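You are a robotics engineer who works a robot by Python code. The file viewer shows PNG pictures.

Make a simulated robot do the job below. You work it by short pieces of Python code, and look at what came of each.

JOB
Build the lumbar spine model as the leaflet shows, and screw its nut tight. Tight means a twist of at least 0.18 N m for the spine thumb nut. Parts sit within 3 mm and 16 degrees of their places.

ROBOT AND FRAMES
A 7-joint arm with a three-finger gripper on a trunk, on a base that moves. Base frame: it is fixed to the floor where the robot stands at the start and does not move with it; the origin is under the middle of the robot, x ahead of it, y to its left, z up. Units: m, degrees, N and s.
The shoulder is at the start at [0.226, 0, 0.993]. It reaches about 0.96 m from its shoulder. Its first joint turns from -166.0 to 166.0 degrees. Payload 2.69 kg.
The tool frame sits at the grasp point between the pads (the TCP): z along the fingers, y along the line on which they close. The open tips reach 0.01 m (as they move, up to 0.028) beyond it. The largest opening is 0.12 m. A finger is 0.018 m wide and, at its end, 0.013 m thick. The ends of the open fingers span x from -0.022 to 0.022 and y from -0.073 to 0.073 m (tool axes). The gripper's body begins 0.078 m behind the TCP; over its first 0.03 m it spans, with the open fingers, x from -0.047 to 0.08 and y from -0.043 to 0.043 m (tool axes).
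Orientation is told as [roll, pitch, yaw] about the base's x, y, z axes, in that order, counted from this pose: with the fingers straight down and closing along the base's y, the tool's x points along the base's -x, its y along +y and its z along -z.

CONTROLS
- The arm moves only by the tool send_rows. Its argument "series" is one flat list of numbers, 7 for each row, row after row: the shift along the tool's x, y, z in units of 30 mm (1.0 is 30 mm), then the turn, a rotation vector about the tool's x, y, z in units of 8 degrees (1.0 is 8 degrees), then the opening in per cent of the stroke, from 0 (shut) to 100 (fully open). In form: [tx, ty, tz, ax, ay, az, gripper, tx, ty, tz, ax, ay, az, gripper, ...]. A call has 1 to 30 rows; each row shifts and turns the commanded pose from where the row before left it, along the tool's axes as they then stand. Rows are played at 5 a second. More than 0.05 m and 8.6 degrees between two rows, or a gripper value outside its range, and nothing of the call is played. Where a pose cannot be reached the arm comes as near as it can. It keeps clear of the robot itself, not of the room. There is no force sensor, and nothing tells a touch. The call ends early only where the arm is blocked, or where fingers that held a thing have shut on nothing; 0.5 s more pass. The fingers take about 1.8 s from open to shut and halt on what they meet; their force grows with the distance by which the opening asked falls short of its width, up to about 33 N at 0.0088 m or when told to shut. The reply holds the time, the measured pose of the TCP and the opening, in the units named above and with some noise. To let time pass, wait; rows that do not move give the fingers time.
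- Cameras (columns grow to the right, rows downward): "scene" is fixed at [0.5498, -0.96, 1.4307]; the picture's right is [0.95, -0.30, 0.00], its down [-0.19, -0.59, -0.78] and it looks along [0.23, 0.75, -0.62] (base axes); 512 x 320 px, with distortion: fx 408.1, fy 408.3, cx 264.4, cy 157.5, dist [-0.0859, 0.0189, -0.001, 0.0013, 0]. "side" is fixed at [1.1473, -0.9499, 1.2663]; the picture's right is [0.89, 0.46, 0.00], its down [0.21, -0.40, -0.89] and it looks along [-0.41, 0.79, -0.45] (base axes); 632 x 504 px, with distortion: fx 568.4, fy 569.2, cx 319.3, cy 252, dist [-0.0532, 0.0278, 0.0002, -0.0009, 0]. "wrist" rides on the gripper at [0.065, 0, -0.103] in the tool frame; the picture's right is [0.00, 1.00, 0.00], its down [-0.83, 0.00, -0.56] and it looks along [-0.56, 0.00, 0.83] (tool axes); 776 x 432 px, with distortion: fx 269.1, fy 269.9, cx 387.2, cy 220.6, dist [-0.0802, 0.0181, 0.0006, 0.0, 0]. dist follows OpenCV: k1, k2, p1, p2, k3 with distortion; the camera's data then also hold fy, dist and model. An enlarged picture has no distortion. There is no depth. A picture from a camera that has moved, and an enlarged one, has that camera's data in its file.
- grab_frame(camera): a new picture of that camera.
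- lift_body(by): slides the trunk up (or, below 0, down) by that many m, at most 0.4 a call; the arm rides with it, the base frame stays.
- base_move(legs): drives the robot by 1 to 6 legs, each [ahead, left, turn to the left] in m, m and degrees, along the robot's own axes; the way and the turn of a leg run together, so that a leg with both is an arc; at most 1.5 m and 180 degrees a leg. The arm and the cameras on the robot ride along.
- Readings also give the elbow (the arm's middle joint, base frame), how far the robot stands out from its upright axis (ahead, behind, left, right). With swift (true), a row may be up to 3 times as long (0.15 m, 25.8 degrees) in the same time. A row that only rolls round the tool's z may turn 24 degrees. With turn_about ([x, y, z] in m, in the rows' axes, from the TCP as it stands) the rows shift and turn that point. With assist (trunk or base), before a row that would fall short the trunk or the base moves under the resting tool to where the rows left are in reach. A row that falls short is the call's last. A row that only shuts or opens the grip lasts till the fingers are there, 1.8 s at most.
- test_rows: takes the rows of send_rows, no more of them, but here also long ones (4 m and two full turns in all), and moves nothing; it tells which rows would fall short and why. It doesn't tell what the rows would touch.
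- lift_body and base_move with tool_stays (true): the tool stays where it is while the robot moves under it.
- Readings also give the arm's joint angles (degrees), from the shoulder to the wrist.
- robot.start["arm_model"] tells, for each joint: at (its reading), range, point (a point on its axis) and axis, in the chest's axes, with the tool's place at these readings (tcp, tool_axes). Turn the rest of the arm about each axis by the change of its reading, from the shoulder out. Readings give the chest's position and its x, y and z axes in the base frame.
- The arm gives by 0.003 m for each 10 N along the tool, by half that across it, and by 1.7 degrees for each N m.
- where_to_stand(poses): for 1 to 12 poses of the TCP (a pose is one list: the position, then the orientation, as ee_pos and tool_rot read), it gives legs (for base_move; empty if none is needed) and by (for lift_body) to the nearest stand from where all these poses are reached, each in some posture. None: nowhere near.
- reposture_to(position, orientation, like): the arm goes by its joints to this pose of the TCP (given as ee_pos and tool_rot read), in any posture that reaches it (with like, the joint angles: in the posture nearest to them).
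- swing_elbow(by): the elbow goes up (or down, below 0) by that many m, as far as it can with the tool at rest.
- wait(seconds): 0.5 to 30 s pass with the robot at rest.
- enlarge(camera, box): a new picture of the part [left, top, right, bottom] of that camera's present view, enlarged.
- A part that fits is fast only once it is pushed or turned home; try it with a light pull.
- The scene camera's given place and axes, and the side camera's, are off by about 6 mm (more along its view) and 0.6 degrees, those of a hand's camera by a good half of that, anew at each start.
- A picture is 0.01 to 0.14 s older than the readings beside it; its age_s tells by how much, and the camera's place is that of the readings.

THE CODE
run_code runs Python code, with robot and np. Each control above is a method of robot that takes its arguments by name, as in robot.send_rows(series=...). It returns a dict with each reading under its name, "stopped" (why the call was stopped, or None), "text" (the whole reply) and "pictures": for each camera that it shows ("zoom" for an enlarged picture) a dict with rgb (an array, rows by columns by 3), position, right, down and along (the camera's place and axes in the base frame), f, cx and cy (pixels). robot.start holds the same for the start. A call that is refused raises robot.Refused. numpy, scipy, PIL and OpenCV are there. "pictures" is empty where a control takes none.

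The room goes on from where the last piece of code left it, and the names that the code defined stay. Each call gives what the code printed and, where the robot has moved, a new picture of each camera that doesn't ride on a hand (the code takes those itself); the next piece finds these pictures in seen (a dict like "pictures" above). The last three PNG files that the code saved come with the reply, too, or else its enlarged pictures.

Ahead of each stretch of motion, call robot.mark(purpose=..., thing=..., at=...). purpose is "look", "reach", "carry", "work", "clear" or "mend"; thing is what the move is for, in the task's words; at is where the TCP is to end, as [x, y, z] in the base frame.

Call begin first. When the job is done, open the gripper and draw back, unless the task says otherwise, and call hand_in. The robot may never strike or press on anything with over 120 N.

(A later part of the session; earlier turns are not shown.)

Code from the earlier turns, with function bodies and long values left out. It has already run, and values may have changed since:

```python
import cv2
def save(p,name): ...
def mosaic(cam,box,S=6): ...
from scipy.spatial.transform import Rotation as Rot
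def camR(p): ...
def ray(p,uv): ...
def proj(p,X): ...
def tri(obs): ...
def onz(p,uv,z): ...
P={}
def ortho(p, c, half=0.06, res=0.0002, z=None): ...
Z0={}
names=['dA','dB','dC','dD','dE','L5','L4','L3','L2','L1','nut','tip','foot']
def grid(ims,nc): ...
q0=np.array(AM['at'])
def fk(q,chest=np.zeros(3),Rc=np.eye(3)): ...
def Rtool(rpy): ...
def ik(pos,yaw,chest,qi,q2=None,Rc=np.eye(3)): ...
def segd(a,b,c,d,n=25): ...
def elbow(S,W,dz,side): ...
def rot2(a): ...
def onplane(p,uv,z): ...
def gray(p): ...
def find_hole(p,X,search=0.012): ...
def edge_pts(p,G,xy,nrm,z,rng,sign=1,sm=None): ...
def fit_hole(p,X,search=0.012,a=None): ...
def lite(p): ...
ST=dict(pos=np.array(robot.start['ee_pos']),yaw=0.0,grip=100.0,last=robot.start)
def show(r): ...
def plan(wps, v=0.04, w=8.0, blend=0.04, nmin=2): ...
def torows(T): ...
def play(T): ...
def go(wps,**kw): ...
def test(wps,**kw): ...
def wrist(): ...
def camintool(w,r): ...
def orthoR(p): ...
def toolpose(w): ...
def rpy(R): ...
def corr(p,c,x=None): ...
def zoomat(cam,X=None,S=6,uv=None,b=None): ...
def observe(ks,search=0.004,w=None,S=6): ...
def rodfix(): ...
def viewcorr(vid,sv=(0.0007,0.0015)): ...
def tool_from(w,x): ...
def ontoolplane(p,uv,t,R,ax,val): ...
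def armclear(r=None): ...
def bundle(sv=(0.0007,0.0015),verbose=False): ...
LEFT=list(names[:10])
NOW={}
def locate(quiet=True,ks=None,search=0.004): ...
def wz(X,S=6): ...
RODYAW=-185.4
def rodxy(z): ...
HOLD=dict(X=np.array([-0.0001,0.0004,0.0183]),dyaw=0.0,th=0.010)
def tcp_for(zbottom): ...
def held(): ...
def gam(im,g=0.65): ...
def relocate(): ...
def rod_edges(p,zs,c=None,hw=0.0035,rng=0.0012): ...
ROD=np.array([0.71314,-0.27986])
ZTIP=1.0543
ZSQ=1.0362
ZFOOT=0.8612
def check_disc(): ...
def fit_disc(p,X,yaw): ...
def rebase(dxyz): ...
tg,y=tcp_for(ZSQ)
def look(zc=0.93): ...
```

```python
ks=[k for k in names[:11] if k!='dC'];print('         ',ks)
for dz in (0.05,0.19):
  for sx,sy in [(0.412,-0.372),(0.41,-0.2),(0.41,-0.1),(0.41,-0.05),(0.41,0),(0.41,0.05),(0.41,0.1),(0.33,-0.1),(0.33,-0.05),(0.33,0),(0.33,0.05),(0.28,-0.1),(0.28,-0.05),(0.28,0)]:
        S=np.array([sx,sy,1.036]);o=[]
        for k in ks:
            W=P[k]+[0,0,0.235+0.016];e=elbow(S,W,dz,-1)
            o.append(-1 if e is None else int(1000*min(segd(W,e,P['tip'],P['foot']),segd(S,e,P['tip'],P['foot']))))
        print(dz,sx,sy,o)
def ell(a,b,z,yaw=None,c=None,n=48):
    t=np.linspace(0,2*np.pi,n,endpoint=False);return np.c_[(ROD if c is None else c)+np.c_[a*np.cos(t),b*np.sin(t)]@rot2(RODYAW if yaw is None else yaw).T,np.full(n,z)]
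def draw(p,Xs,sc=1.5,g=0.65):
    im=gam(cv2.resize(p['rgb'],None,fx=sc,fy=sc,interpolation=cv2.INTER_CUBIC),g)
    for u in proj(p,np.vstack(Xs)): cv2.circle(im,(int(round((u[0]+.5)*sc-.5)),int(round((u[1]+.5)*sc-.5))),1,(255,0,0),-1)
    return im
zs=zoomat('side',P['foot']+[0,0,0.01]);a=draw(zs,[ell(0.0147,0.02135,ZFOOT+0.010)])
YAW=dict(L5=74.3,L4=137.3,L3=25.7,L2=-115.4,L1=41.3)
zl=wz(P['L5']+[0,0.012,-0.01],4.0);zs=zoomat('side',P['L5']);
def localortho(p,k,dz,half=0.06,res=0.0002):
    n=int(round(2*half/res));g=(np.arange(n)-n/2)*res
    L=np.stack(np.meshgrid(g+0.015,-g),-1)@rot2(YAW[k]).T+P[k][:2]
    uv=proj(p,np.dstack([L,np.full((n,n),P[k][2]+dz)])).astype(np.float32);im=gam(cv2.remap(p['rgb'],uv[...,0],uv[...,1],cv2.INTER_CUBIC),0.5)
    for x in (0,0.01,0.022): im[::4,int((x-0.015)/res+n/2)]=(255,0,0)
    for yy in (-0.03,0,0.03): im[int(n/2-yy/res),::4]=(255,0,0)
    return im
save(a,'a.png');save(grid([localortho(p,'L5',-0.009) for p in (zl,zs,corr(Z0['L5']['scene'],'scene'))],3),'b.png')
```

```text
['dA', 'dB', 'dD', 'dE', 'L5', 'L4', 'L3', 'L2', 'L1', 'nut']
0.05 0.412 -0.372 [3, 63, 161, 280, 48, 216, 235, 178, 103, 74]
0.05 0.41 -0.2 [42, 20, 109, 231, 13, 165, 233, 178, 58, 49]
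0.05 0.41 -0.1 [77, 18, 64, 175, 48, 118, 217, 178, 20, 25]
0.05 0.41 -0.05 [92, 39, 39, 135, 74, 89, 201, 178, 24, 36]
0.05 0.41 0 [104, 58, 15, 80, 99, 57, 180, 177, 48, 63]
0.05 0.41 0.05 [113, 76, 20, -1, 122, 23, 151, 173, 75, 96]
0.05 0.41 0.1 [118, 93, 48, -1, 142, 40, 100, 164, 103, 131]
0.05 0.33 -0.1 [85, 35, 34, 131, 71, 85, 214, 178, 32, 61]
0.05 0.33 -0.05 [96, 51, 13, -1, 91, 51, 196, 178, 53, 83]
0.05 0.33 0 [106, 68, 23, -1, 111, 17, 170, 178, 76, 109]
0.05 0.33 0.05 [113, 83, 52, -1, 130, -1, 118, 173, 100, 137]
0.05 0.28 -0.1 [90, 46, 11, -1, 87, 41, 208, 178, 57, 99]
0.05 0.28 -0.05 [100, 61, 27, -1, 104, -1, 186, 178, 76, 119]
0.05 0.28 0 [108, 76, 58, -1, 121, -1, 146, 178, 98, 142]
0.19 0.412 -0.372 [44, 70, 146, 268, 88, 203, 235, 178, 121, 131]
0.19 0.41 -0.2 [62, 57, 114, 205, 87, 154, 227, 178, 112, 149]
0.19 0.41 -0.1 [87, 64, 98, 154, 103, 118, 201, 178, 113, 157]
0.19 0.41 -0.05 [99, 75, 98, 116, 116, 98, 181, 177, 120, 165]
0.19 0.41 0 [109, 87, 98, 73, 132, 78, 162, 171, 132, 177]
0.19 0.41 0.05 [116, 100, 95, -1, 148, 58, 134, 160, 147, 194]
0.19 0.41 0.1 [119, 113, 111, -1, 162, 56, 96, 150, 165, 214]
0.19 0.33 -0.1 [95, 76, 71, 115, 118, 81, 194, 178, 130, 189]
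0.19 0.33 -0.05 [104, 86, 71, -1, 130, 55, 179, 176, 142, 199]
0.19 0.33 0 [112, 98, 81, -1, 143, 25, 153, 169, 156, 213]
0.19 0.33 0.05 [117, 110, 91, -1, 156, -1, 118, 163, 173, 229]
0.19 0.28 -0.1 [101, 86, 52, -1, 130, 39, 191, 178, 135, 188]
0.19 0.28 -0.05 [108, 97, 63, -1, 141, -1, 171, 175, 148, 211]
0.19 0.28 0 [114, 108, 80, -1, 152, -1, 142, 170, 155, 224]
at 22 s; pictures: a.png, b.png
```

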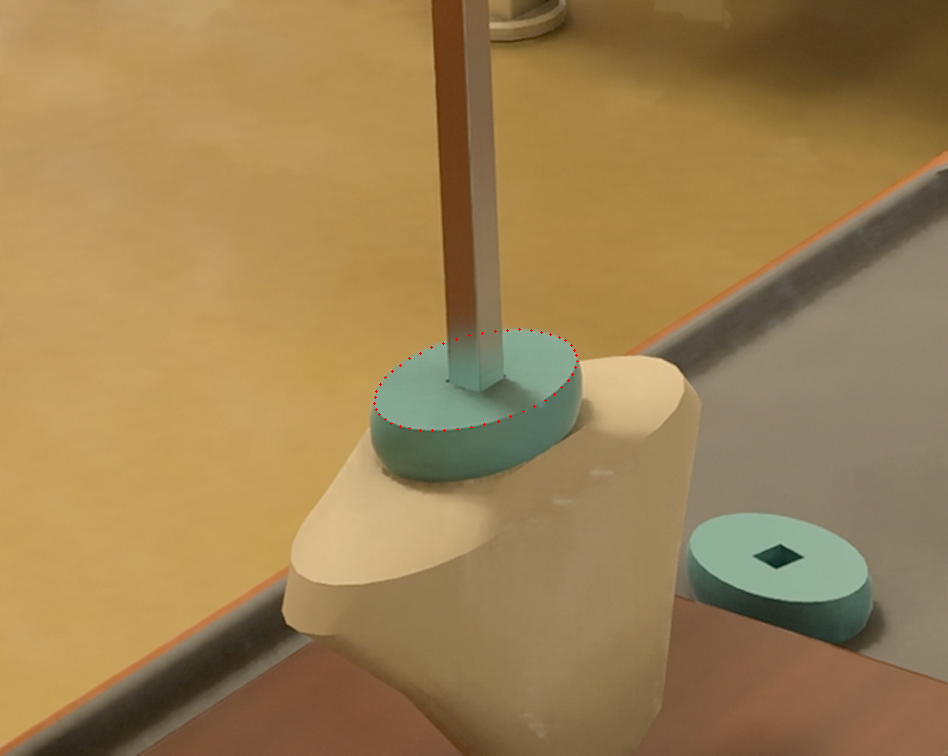

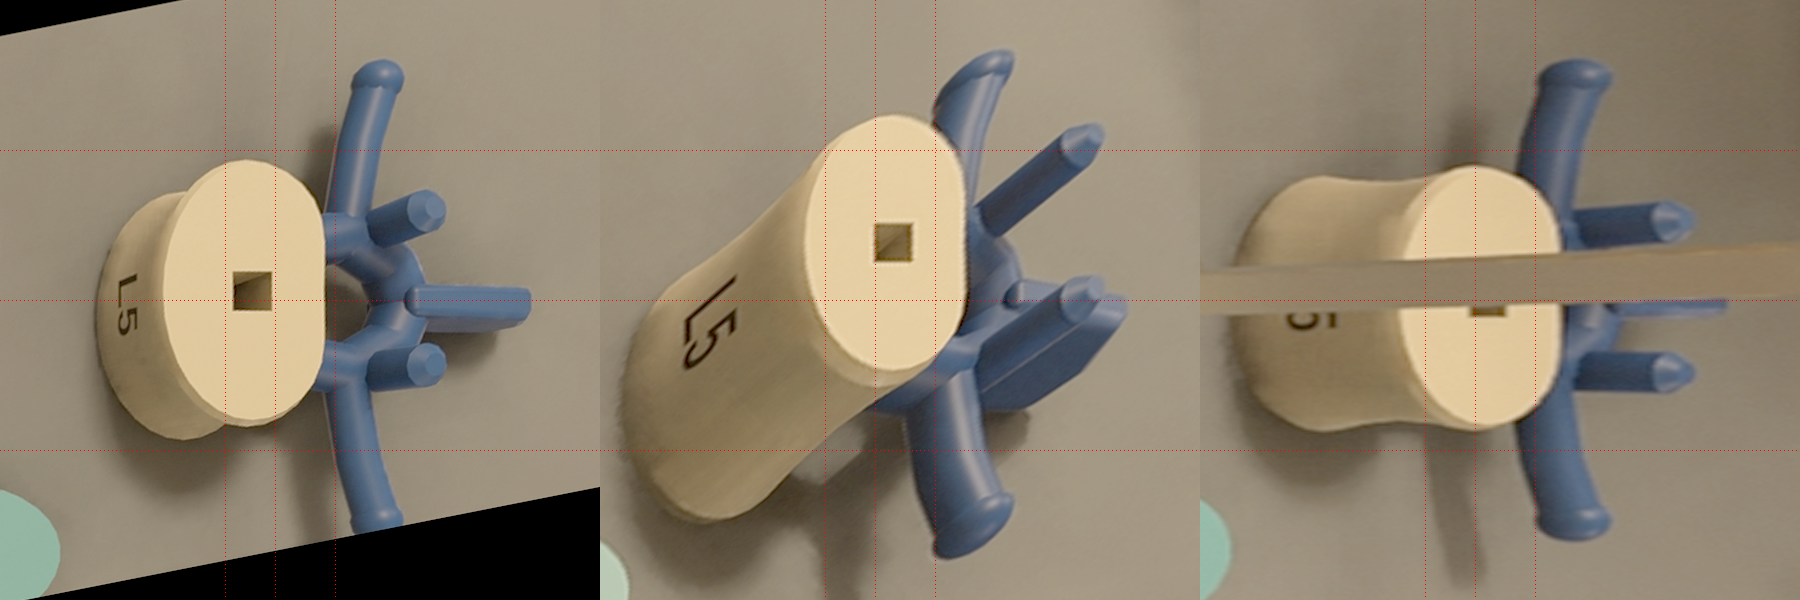

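```python
def simulate(T,q=None,chest=None,gain=0.0,qref=None,verbose=True,p0=None,Rc=None):
    r=ST['last'];q=np.array(r['joint angles'] if q is None else q,float)
    ch=np.array(r['chest position']) if chest is None else chest;Rc=np.array(r['chest axes']).T if Rc is None else Rc
    out=[]
    for row in T:
        for it in range(6):
            t,R,pp,ax=fk(q,ch,Rc)
            J=np.vstack([np.cross(ax,t-pp).T,ax.T]);e=np.r_[row[:3]-t,Rot.from_matrix(Rtool([0,0,row[3]])@R.T).as_rotvec()]
            Ji=np.linalg.pinv(J);q=q+np.degrees(Ji@e)*(0.34 if it<3 else 1)
            if gain and it==0: q=q+(np.eye(7)-Ji@J)@(qref-q)*gain
        t,R,pp,ax=fk(q,ch,Rc);E=pp[5]+(pp[4]-pp[5])/np.linalg.norm(pp[4]-pp[5])*0.36
        out.append(np.r_[q,pp[3],segd(pp[5],E,P['tip'],P['foot']),segd(pp[1],pp[3],P['tip'],P['foot'])])
    out=np.array(out)
    if verbose: print('end q',out[-1,:7].round(1),'elbow',out[-1,7:10].round(3),'min clear',out[:,10:].min(0).round(3),'qmin',out[:,:7].min(0).round(),'qmax',out[:,:7].max(0).round())
    return out
T=np.linspace([0.8312,-0.2726,1.0712,-124],[0.8276,-0.2714,0.7946,-123.5],20)
o=simulate(T,[45.7,116.5,-68.9,102.2,-58.9,102.6,8.9]);print('real [45.2, 98.8, -96.3, 118.8, -85.2, 80.2, 16.0]')
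T=np.linspace([0.4497,0.3681,1.0456,0],[0.645,0.1,1.07,-124],20)
o=simulate(T,q0,chest=np.array([0.126,0,1.036]));print('real [45.7, 116.5, -68.8, 102.2, -58.8, 102.6, 9.0]')
c=ST['pos']
T=plan([([c[0],c[1],1.11],None,None),([0.760,-0.098,1.11],-115,55),([0.760,-0.098,0.92],-105.7,None)]);o=simulate(T)
```

```text
end q [ 45.1  98.5 -96.2 118.7 -85.5  80.6  16.2] elbow [ 0.688 -0.6    1.086] min clear [0.107 0.263] qmin [ 45.  98. -96. 102. -85.  81.   9.] qmax [ 47. 117. -69. 119. -59. 103.  16.]
real [45.2, 98.8, -96.3, 118.8, -85.2, 80.2, 16.0]
end q [ 46.6 120.1 -71.4 102.  -56.2  99.5   7.1] elbow [ 0.46  -0.2    1.226] min clear [0.277 0.288] qmin [ -1. 111. -71. 102. -63. 100. -67.] qmax [ 47. 120. -66. 109. -56. 104.   7.]
real [45.7, 116.5, -68.8, 102.2, -58.8, 102.6, 9.0]
end q [ 19.1  99.5 -78.3 112.6 -76.6  97.   20.8] elbow [ 0.757 -0.456  1.104] min clear [0.101 0.164] qmin [ 17. 100. -78.  98. -77.  95.  21.] qmax [ 56. 119. -55. 129. -48. 110.  84.]
at 22 s; pictures: none, as the robot has not moved
```

```python
def grasp_pose(k,top=0.016,back=0.0015):
    y=YAW[k]-180 if k in YAW else DYAW[k]
    return P[k]-Rtool([0,0,y])@np.array([back,0.0003,top]),y
g,gy=grasp_pose('L5');print(g,gy)
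robot.mark(purpose='reach',thing='blue vertebra L5',at=[float(x) for x in g])
c=ST['pos']
T=plan([([0.77,-0.284,1.005],-183,55),([0.765,-0.19,1.005],-145,None),([g[0],g[1],0.93],gy,None)],blend=0.025);o=simulate(T)
play(T);armclear()
r=robot.swing_elbow(by=0.14);show(r);armclear()
t,R=locate()
o=simulate(plan([(g,gy,None)],v=0.025))
```

```text
[ 0.7596 -0.0984  0.8083] -105.7
end q [ 19.4 101.9 -78.4 112.1 -74.5  96.   20.3] elbow [ 0.754 -0.457  1.118] min clear [0.11  0.168] qmin [ 19. 102. -78. 112. -75.  94.  20.] qmax [ 55. 112. -66. 128. -58.  99.  83.]
t 25.4 stopped None | cmd [ 0.7596 -0.0984  0.93  ] -105.7 | ee [0.7598, -0.0978, 0.9297] [-0.1, -0.1, -105.6] open 0.0638 
   q [19.4, 101.9, -78.5, 112.0, -74.5, 95.9, 20.1] elbow [0.7552, -0.4555, 1.1198] chest [0.3116, -0.3705, 1.0377] base [0.1881, -0.3711, -0.2]
fk tcp [ 0.7596 -0.097   0.9301] forearm-rod 0.111 upper-rod 0.167
t 26.5 stopped None | cmd [ 0.7596 -0.0984  0.93  ] -105.7 | ee [0.7597, -0.0979, 0.93] [-0.1, -0.1, -105.8] open 0.0638 
   q [21.3, 122.7, -91.9, 112.0, -59.7, 76.8, 12.1] elbow [0.7077, -0.4478, 1.2296] chest [0.3124, -0.3715, 1.0371] base [0.1881, -0.3711, -0.2]
fk tcp [ 0.7604 -0.0982  0.9305] forearm-rod 0.155 upper-rod 0.21
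seen ['dA', 'dB', 'dD', 'L5', 'L3', 'L1'] tool [ 0.7597 -0.0977  0.93  ] [  -0.0372    0.0937 -105.7144] minus cmd [0.1046 0.7103 0.0375]
end q [  16.3  114.8 -105.7  115.9  -72.8   66.2   18. ] elbow [ 0.739 -0.433  1.18 ] min clear [0.083 0.174] qmin [  16.  115. -106.  113.  -73.   66.   13.] qmax [ 21. 122. -93. 116. -61.  76.  18.]
at 27 s; pictures: scene, side, 286_zoom.png, 287_zoom.png, 288_zoom.png
```

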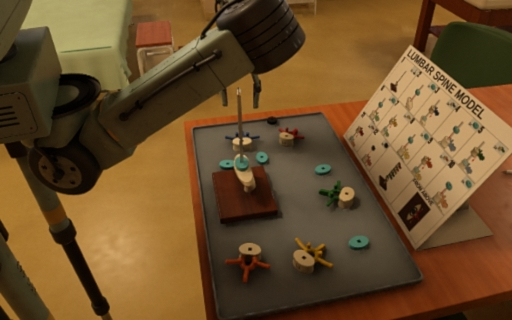

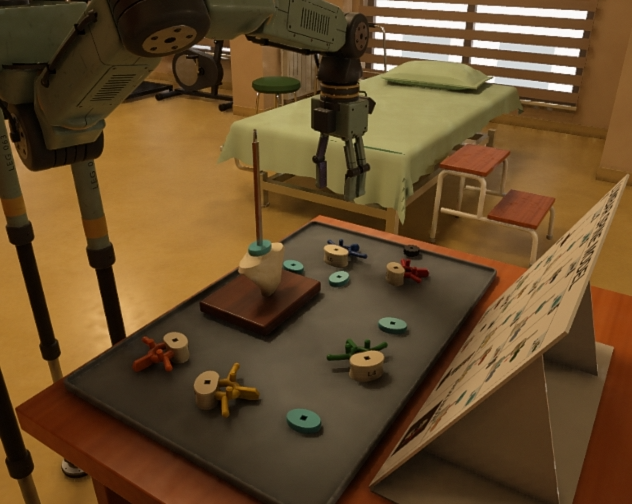

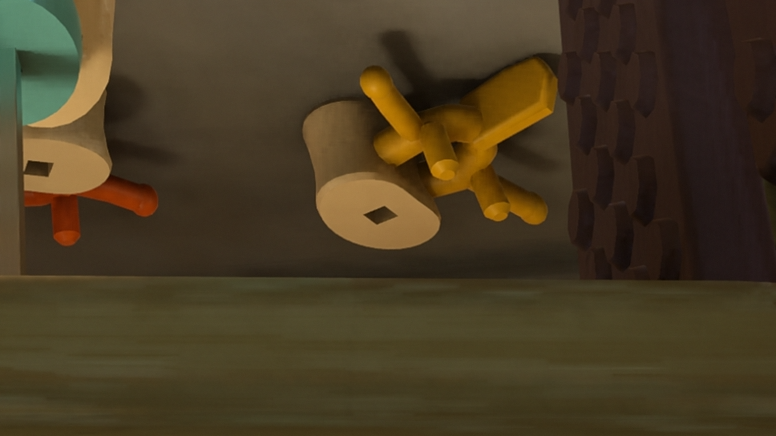

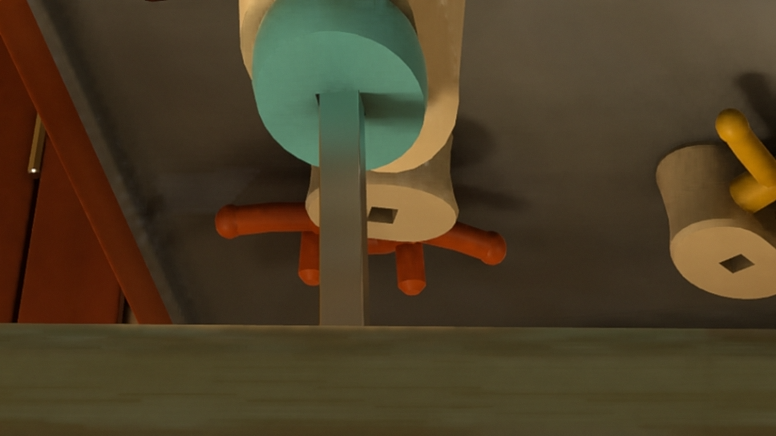

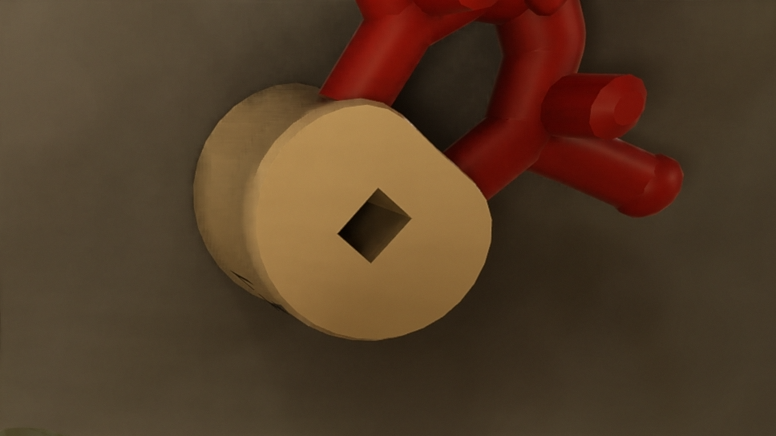

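```python
rebase([0,0.0005,0])
go([(g+[0,0,0.018],gy,None)],v=0.025);armclear()
t,R=locate();print('part in tool',R.T@(P['L5']-t))
save(gam(grid([zoomat('side',P['tip']+[0,0,0.03],S=3)['rgb'],wz(P['L5'],3)['rgb']],2)),'a.png')
o=simulate(plan([(g,gy,None)],v=0.01))
```

```text
t 28.2 stopped None | cmd [ 0.7596 -0.0984  0.8263] -105.7 | ee [0.7592, -0.0993, 0.8265] [-0.1, -0.1, -105.8] open 0.0638 
   q [19.3, 106.3, -96.6, 116.0, -77.8, 77.1, 19.8] elbow [0.7548, -0.454, 1.1328] chest [0.312, -0.3714, 1.0359] base [0.1881, -0.3711, -0.2]
fk tcp [ 0.7585 -0.0998  0.825 ] forearm-rod 0.074 upper-rod 0.17
seen ['dA', 'dD', 'L5', 'L1'] tool [ 0.759  -0.0999  0.8262] [  -0.1271    0.1379 -105.7419] minus cmd [-0.5547 -1.5378 -0.1098]
part in tool [0.003  0.0005 0.0339]
end q [ 18.6 105.2 -98.5 115.8 -79.7  75.9  20.4] elbow [ 0.754 -0.451  1.125] min clear [0.07  0.165] qmin [ 19. 105. -99. 116. -80.  76.  20.] qmax [ 19. 106. -97. 116. -78.  77.  20.]
at 28 s; pictures: scene, side, a.png
```

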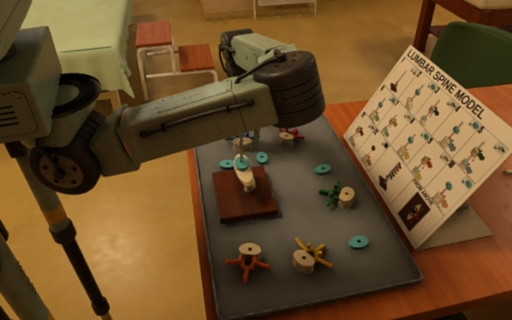

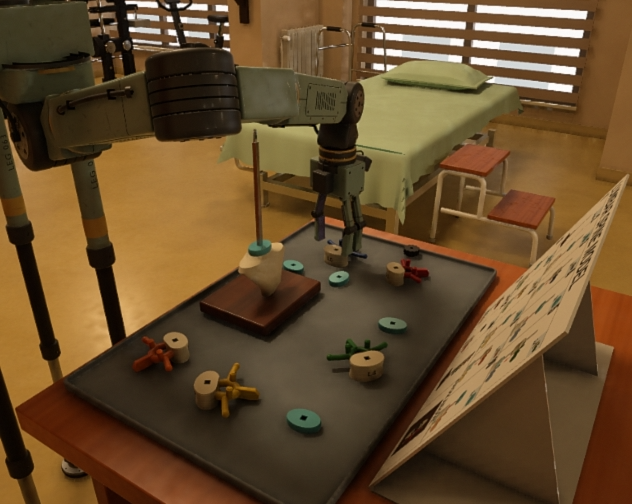

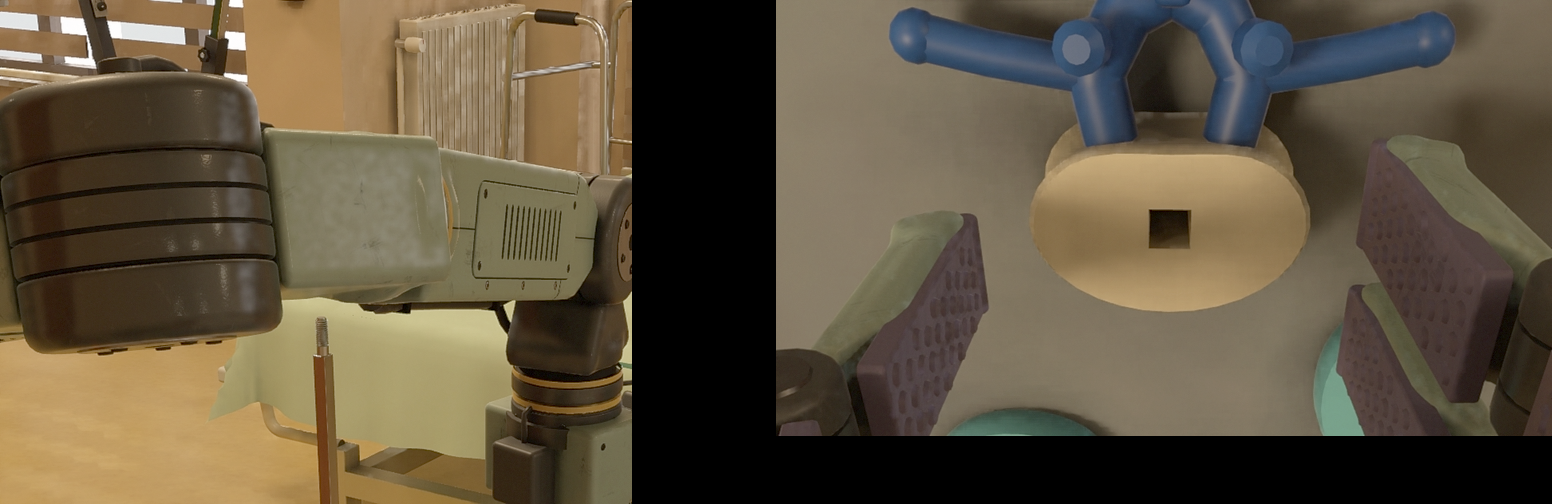

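```python
rebase([-0.0003,-0.0009,0])
go([(g,gy,None)],v=0.01);armclear()
t,R=locate();print('part in tool',R.T@(P['L5']-t))
save(gam(grid([zoomat('side',P['L5'],S=6)['rgb'],wz(P['L5'],3)['rgb']],2)),'a.png')
```

```text
t 29.2 stopped None | cmd [ 0.7596 -0.0984  0.8083] -105.7 | ee [0.7604, -0.0982, 0.8075] [-0.2, -0.1, -105.8] open 0.0638 
   q [18.6, 105.0, -98.7, 115.8, -79.7, 75.8, 20.3] elbow [0.7553, -0.4529, 1.1234] chest [0.3121, -0.3714, 1.0359] base [0.1881, -0.3711, -0.2]
fk tcp [ 0.7592 -0.0986  0.8067] forearm-rod 0.069 upper-rod 0.165
seen ['dA', 'dD', 'L5', 'L1'] tool [ 0.7598 -0.0982  0.8082] [  -0.1828    0.104  -105.7698] minus cmd [ 0.2168  0.1491 -0.122 ]
part in tool [0.0013 0.0002 0.0159]
at 29 s; pictures: scene, side, a.png
```

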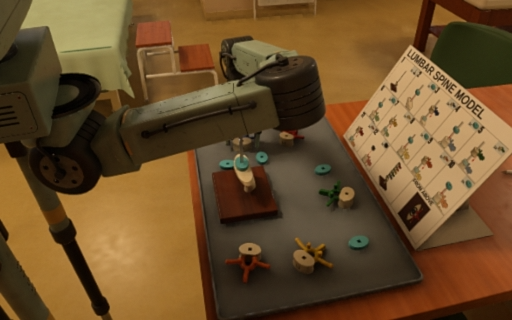

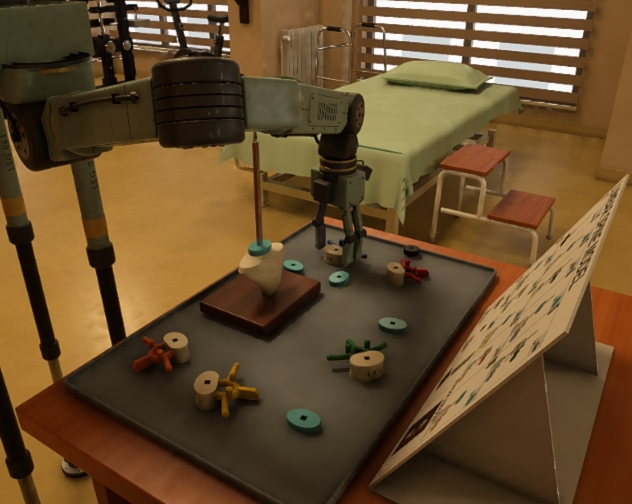

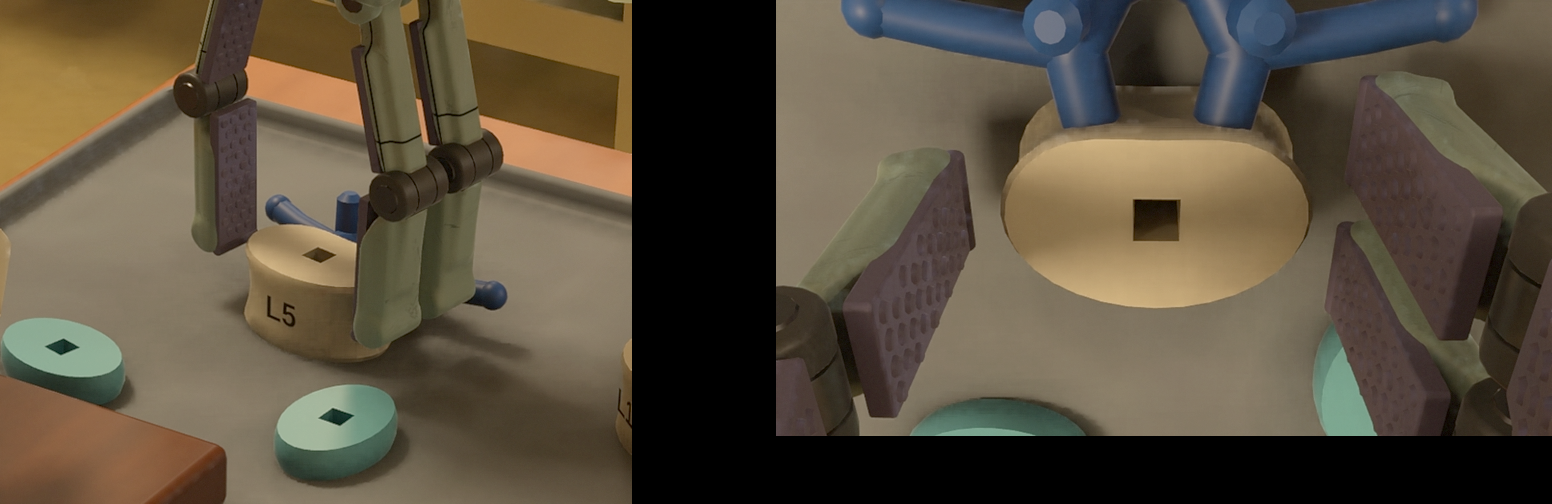

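```python
def close_on(k,grip):
    play(np.array([np.r_[ST['pos'],ST['yaw'],grip]]))
    if k in LEFT: LEFT.remove(k)
    t,R=locate()
    z=wz(P[k],5)
    if k in YAW:
        h=fit_hole(z,P[k],0.004);X=h['X'];yw=h['yaw'];print(h['size'],h['skew'],h['rms'])
    else:
        h=fit_hole(z,P[k],0.004);_,par,rms=fit_disc(z,h['X'],ST['yaw']);X=np.r_[par[:2],P[k][2]];yw=par[2];print(par[3:]*1000,rms)
    HOLD.update(X=R.T@(X-t),dyaw=(yw-rpy(R)[2]+45)%90-45,th=0.026 if k in YAW else 0.010,k=k)
    HOLD['ref']=robot.enlarge(camera='wrist',box=[258,95,518,240])['pictures']['zoom']['rgb']
    print('moved by',(X-P[k])*1000,'in tool',HOLD['X'],HOLD['dyaw'])
    save(gam(grid([zoomat('side',P[k],S=6)['rgb'],HOLD['ref']],2)),'a.png')
close_on('L5',35)
```

```text
t 30.8 stopped None | cmd [ 0.7596 -0.0984  0.8083] -105.7 | ee [0.7604, -0.0982, 0.8076] [-0.2, -0.1, -105.8] open 0.0508 
   q [18.6, 105.0, -98.7, 115.8, -79.7, 75.8, 20.3] elbow [0.7553, -0.4529, 1.1234] chest [0.312, -0.3715, 1.036] base [0.1881, -0.3711, -0.2]
seen ['dA', 'dD', 'L1'] tool [ 0.7598 -0.0982  0.8083] [  -0.1691    0.1721 -105.7481] minus cmd [0.1651 0.1209 0.0008]
[7.598  7.6925] 0.5621660113284261 0.05723777672048068
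moved by [ 0.2652 -0.0097  0.    ] in tool [0.0014 0.0005 0.016 ] -0.2816138074434207
at 31 s; pictures: scene, side, a.png
```

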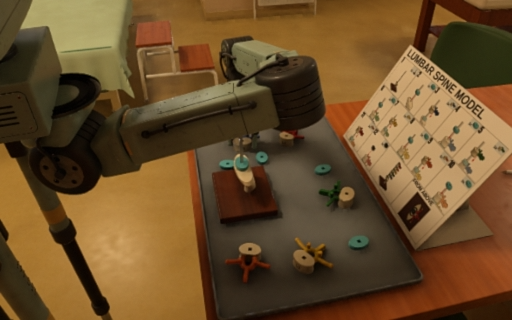

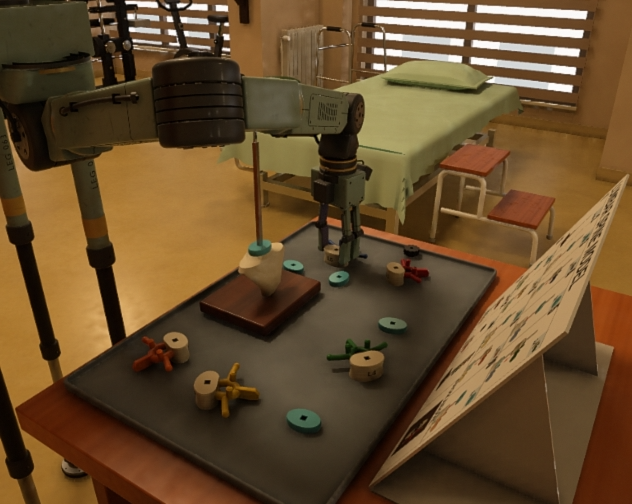

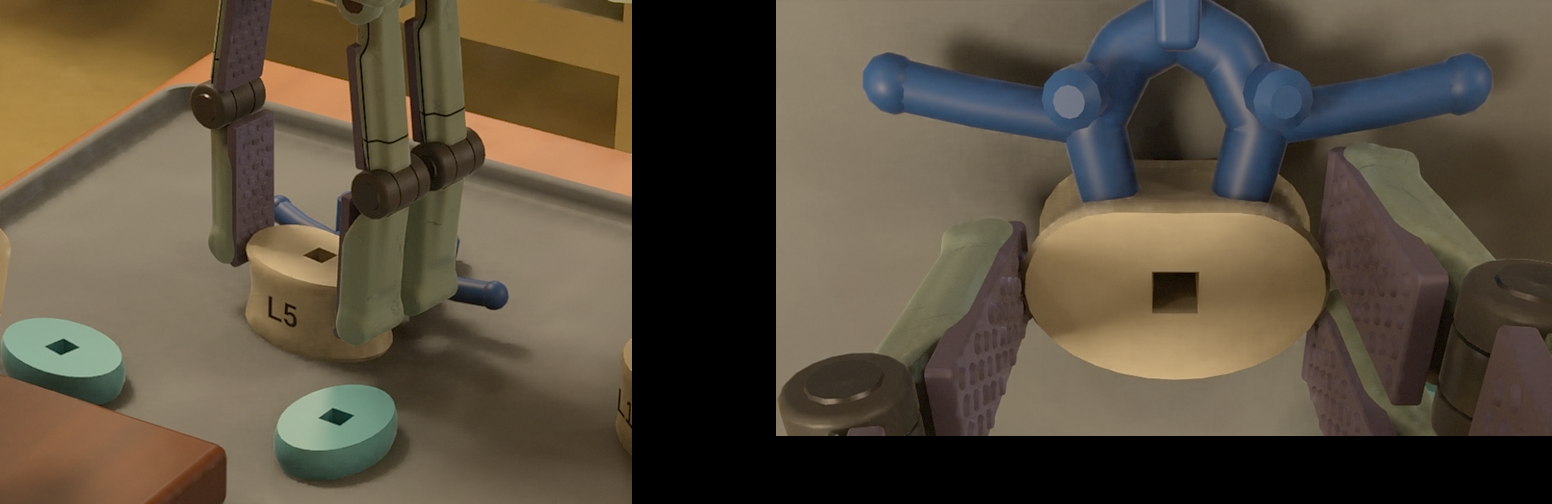

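```python
rebase([0,0.0004,0])
OFF=np.zeros(3);ERR=[]
def rebase(d):
    global OFF
    ST['pos']=ST['pos']+np.array(d);OFF=OFF+np.array(d)
def check(pic=True):
    t,R=locate();k=HOLD['k'];ERR.append((k,(t-ST['pos']+OFF)*1000))
    z=wz(held(),5)
    if k in YAW:
        h=fit_hole(z,held(),a=(RODYAW+45)%90-45);X=h['X'];yw=h['yaw'];info=(h['size'],round(h['rms'],3))
    else:
        _,par,rms=fit_disc(z,held(),RODYAW);X=np.r_[par[:2],held()[2]];yw=par[2];info=(par[3:]*1000,round(rms,3))
    e=(held()[:2]-ROD)
    print('hole-rod',e*1000,'seen',(X[:2]-ROD)*1000,'yaw',round((yw-RODYAW+45)%90-45,2),info,'bottom above shoulder',round((held()[2]-HOLD['th']-ZSQ)*1000,2))
    cur=robot.enlarge(camera='wrist',box=[258,95,518,240])['pictures']['zoom']['rgb']
    ed=cv2.Canny(cv2.GaussianBlur(gam(HOLD['ref']),(3,3),0),40,90)>0;cur=gam(cur);cur[ed]=(255,0,0)
    zs=zoomat('side',P['sq']);o,n=rod_edges(zs,[1.0,0.995,0.99]);o2,n2=rod_edges(wz(np.r_[ROD,0.99]),[0.995,0.99,0.985]);print('rod side',o[:,3],'wrist',o2[:,3])
    if pic: save(grid([gam(zs['rgb']),cur],2),'a.png')
    return e
tg,y=tcp_for(ZTIP+0.005);print(tg,y)
robot.mark(purpose='carry',thing='blue vertebra L5',at=[float(tg[0]),float(tg[1]),0.987])
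p0=ST['pos'].copy()
T=plan([([p0[0],p0[1],0.90],None,None),([0.738,-0.185,1.118],-170,None),([tg[0],tg[1],1.118],y,None),(tg,y,None)],v=0.035)
o=simulate(T);print(len(T),robot.test_rows(series=sum(torows(T),[]))['text'])
play(T);e=check()
```

```text
[ 0.7118 -0.2793  1.1013] -185.11838619255659
end q [ 63.7 128.6 -56.6 117.3 -40.9  95.4  73.1] elbow [ 0.557 -0.6    1.276] min clear [0.075 0.168] qmin [ 19. 106. -97. 107. -78.  77.  19.] qmax [ 64. 133. -56. 117. -40.  97.  73.]
15 every row is in reach
t 34.3 stopped None | cmd [ 0.7118 -0.2793  1.1013] -185.12 | ee [0.7112, -0.2778, 1.1008] [-0.3, 0.2, 175.0] open 0.0508 
   q [53.8, 116.6, -53.0, 117.7, -47.9, 105.3, 83.9] elbow [0.6198, -0.6064, 1.2162] chest [0.3126, -0.3712, 1.0367] base [0.1881, -0.3711, -0.2]
seen ['dA', 'dB', 'L3', 'L2'] tool [ 0.7105 -0.2771  1.1009] [ -0.2198   0.2736 174.8098] minus cmd [-1.3352  2.1762 -0.3674]
hole-rod [-1.2543  2.2288] seen [-1.2624  2.227 ] yaw 0.44 (array([7.6937, 7.701 ]), np.float64(0.006)) bottom above shoulder 22.74
rod side [-0.06 -0.03  0.36] wrist [-0.24  -0.255 -0.24 ]
at 34 s; pictures: scene, side, a.png
```

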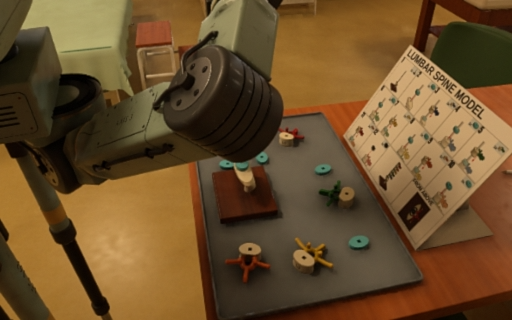

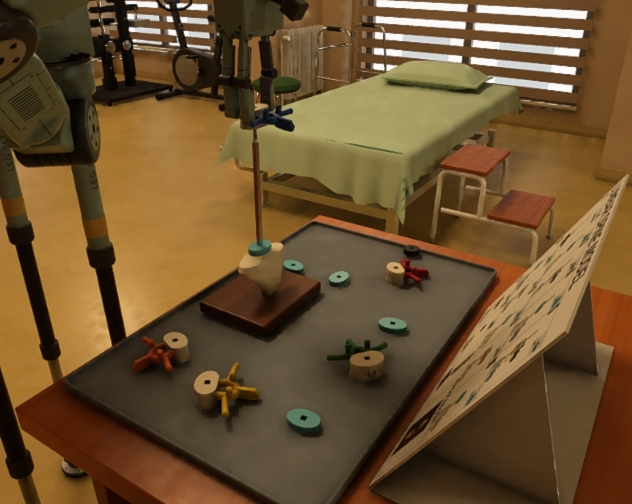

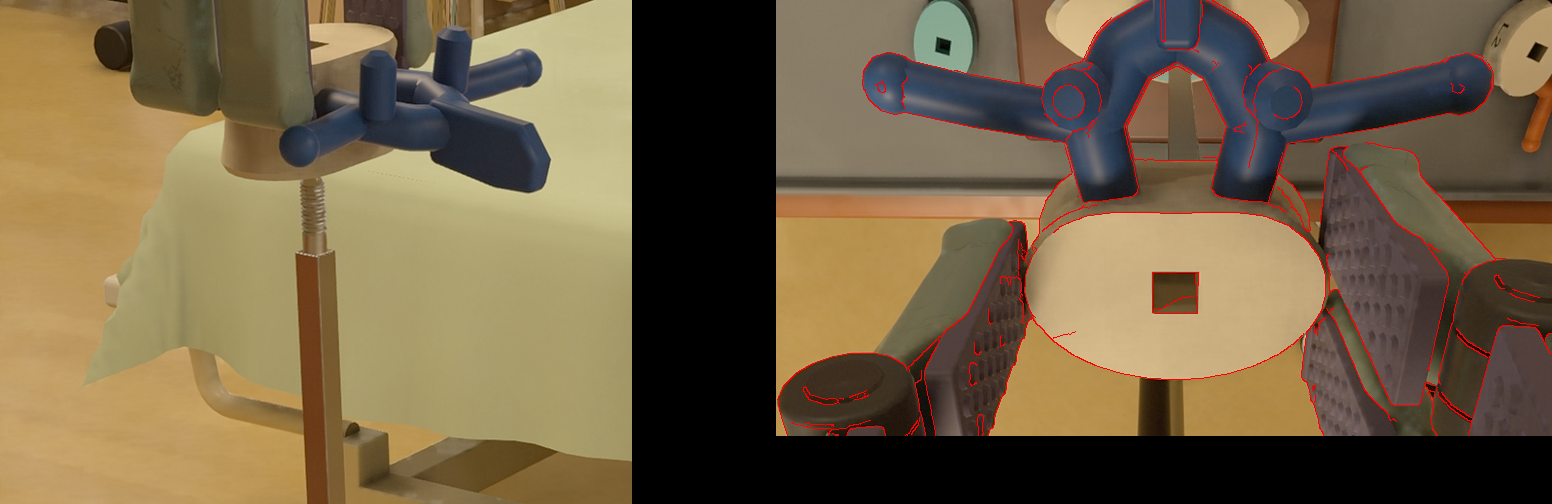

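```python
def setrod(d):
    global ROD
    ROD=ROD+np.array(d)
    for k,zz in (('tip',ZTIP),('sq',ZSQ),('foot',ZFOOT)): P[k]=np.r_[ROD,zz]
def step(zb,e=None,gain=0.7,v=0.006,pic=True):
    if e is not None: rebase(np.r_[gain*np.array(e),0])
    tg,y=tcp_for(zb);go([(tg,y,None)],v=v);return check(pic)
setrod([0,-0.00015])
HOLD['dyaw']=0.0
e=step(ZTIP+0.0005,e,0.4)
```

```text
t 35.2 stopped None | cmd [ 0.7118 -0.2794  1.0968] -185.4 | ee [0.7124, -0.2795, 1.0966] [-0.4, 0.2, 175.1] open 0.0508 
   q [53.6, 115.5, -53.2, 118.3, -48.8, 105.5, 84.2] elbow [0.6215, -0.6091, 1.2129] chest [0.3121, -0.3712, 1.0372] base [0.1881, -0.3711, -0.2]
seen ['dA', 'dB', 'L3', 'L2'] tool [ 0.7122 -0.2784  1.0965] [ -0.2802   0.28   174.8792] minus cmd [ 0.3477  1.0475 -0.3495]
hole-rod [0.4355 1.1248] seen [0.4328 1.119 ] yaw 0.62 (array([7.6861, 7.7025]), np.float64(0.005)) bottom above shoulder 18.26
rod side [0.045 0.09  0.435] wrist [0.12  0.12  0.135]
at 35 s; pictures: scene, side, a.png
```

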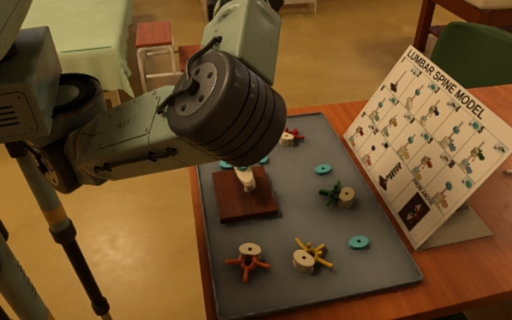

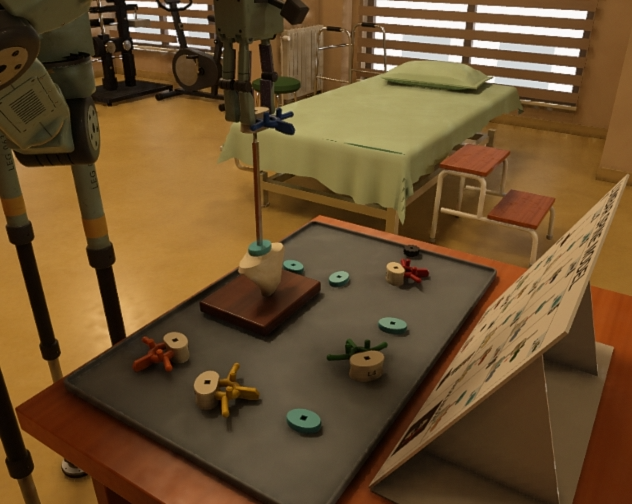

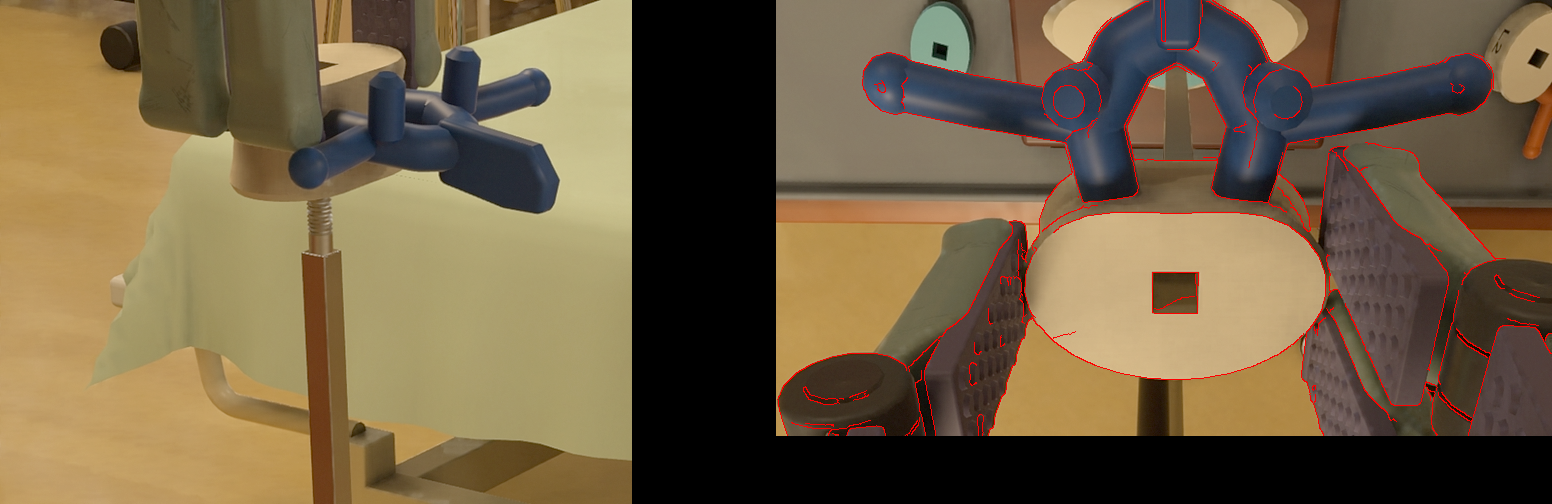

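```python
setrod([0,0.0001])
HOLD['ax']=Rtool([-0.17,0.15,-105.75]).T@np.array([0,0,-1.])
def check(pic=True):
    t,R=locate();k=HOLD['k'];ERR.append((k,(t-ST['pos']+OFF)*1000))
    z=wz(held(),5)
    if k in YAW:
        h=fit_hole(z,held(),a=(RODYAW+45)%90-45);X=h['X'];yw=h['yaw'];info=(h['size'],round(h['rms'],3))
    else:
        _,par,rms=fit_disc(z,held(),RODYAW);X=np.r_[par[:2],held()[2]];yw=par[2];info=(par[3:]*1000,round(rms,3))
    B=held()+R@HOLD['ax']*HOLD['th']
    cur=robot.enlarge(camera='wrist',box=[258,95,518,240])['pictures']['zoom']['rgb']
    ed=cv2.Canny(cv2.GaussianBlur(gam(HOLD['ref']),(3,3),0),40,90)>0;cur=gam(cur);cur[ed]=(255,0,0)
    zs=zoomat('side',P['sq']);zb=min(B[2],ZSQ+0.02)
    o,n=rod_edges(zs,zb-np.array([0.03,0.035,0.04]))
    zz=zb-np.array([0.055,0.06,0.065]);o2,n2=rod_edges(wz(np.r_[ROD,zz[1]]),zz)
    e=B[:2]-ROD
    print('ERR hole-rod',e*1000,'slip',(X-held())[:2]*1000,'yaw',round((yw-RODYAW+45)%90-45,2),info,'bottom above shoulder',round((B[2]-ZSQ)*1000,2))
    print('rod side',o[:,3],'wrist',o2[:,3])
    if pic: save(grid([gam(zs['rgb']),cur],2),'a.png')
    return e
e=step(ZSQ+0.0012,np.array([0.0003,0.0009]),0.8,v=0.007)
```

```text
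t 36.2 stopped None | cmd [ 0.7118 -0.2793  1.0794] -185.4 | ee [0.7125, -0.2804, 1.0784] [-0.3, 0.2, 175.0] open 0.0508 
   q [54.2, 114.3, -54.5, 120.8, -50.1, 103.9, 84.5] elbow [0.622, -0.6156, 1.2055] chest [0.312, -0.3711, 1.0371] base [0.1881, -0.3711, -0.2]
seen ['dB', 'L3', 'L2'] tool [ 0.7116 -0.2798  1.0787] [ -0.2643   0.2962 174.827 ] minus cmd [-0.2458 -0.5243 -0.6955]
ERR hole-rod [-0.0845 -0.4164] slip [-0.0165 -0.0014] yaw 0.37 (array([7.6972, 7.6855]), np.float64(0.014)) bottom above shoulder 0.51
rod side [-0.015 -0.015 -0.   ] wrist [ 0.    -0.045 -0.06 ]
at 36 s; pictures: scene, side, a.png
```

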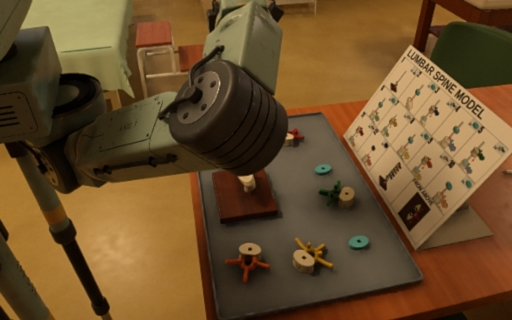

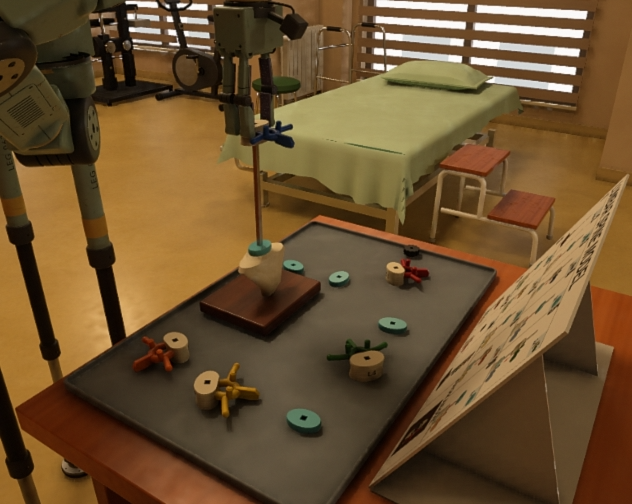

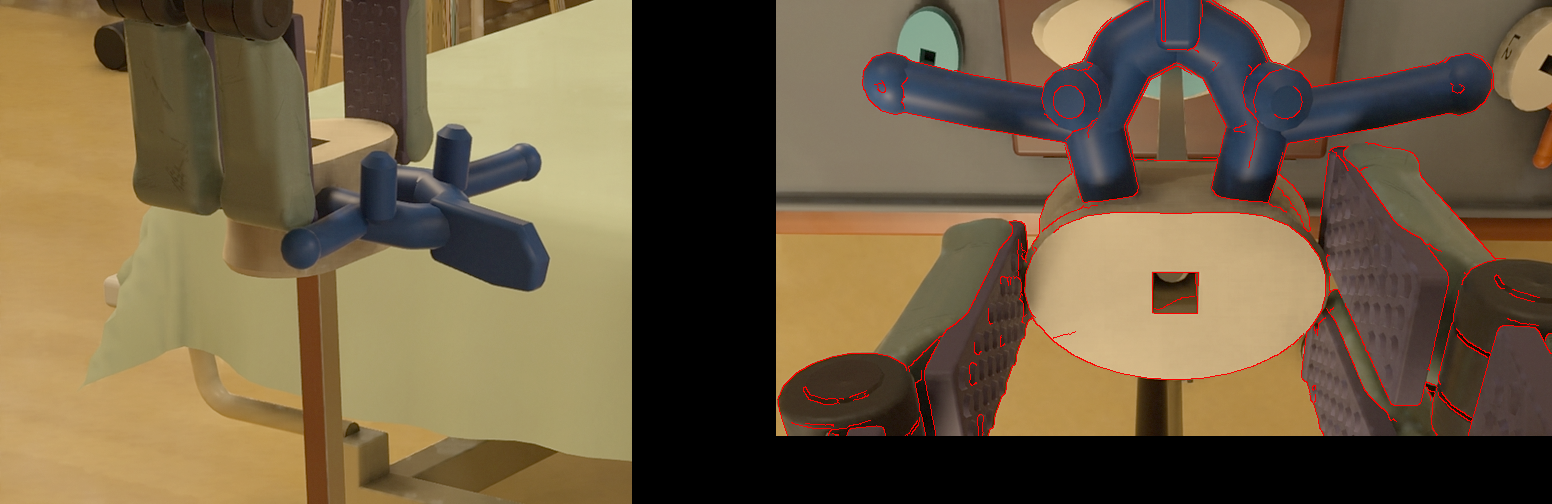

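```python
def ease(e,gain=0.8):
    rebase(np.r_[gain*np.array(e),0]);tg,y=tcp_for(ZSQ)
    play(np.array([np.r_[tg-[0,0,d],y,ST['grip']] for d in (-0.0003,0.001,0.0035)]));return check()
e=ease(e)
```

```text
t 37.1 stopped None | cmd [ 0.7118 -0.2793  1.0747] -185.4 | ee [0.7123, -0.281, 1.0725] [-0.3, 0.2, 175.0] open 0.0508 
   q [54.2, 113.9, -55.0, 121.5, -50.6, 103.4, 84.6] elbow [0.625, -0.617, 1.2027] chest [0.312, -0.3711, 1.0371] base [0.1881, -0.3711, -0.2]
seen ['dB', 'L3', 'L2'] tool [ 0.7114 -0.2796  1.0729] [ -0.2015   0.3424 174.8754] minus cmd [-0.4199 -0.3006 -1.807 ]
ERR hole-rod [-0.2285 -0.2404] slip [-0.0028 -0.012 ] yaw 0.62 (array([7.7036, 7.6978]), np.float64(0.01)) bottom above shoulder -5.3
rod side [-0.015 -0.     0.405] wrist [0.03 0.03 0.  ]
at 37 s; pictures: scene, side, a.png
```

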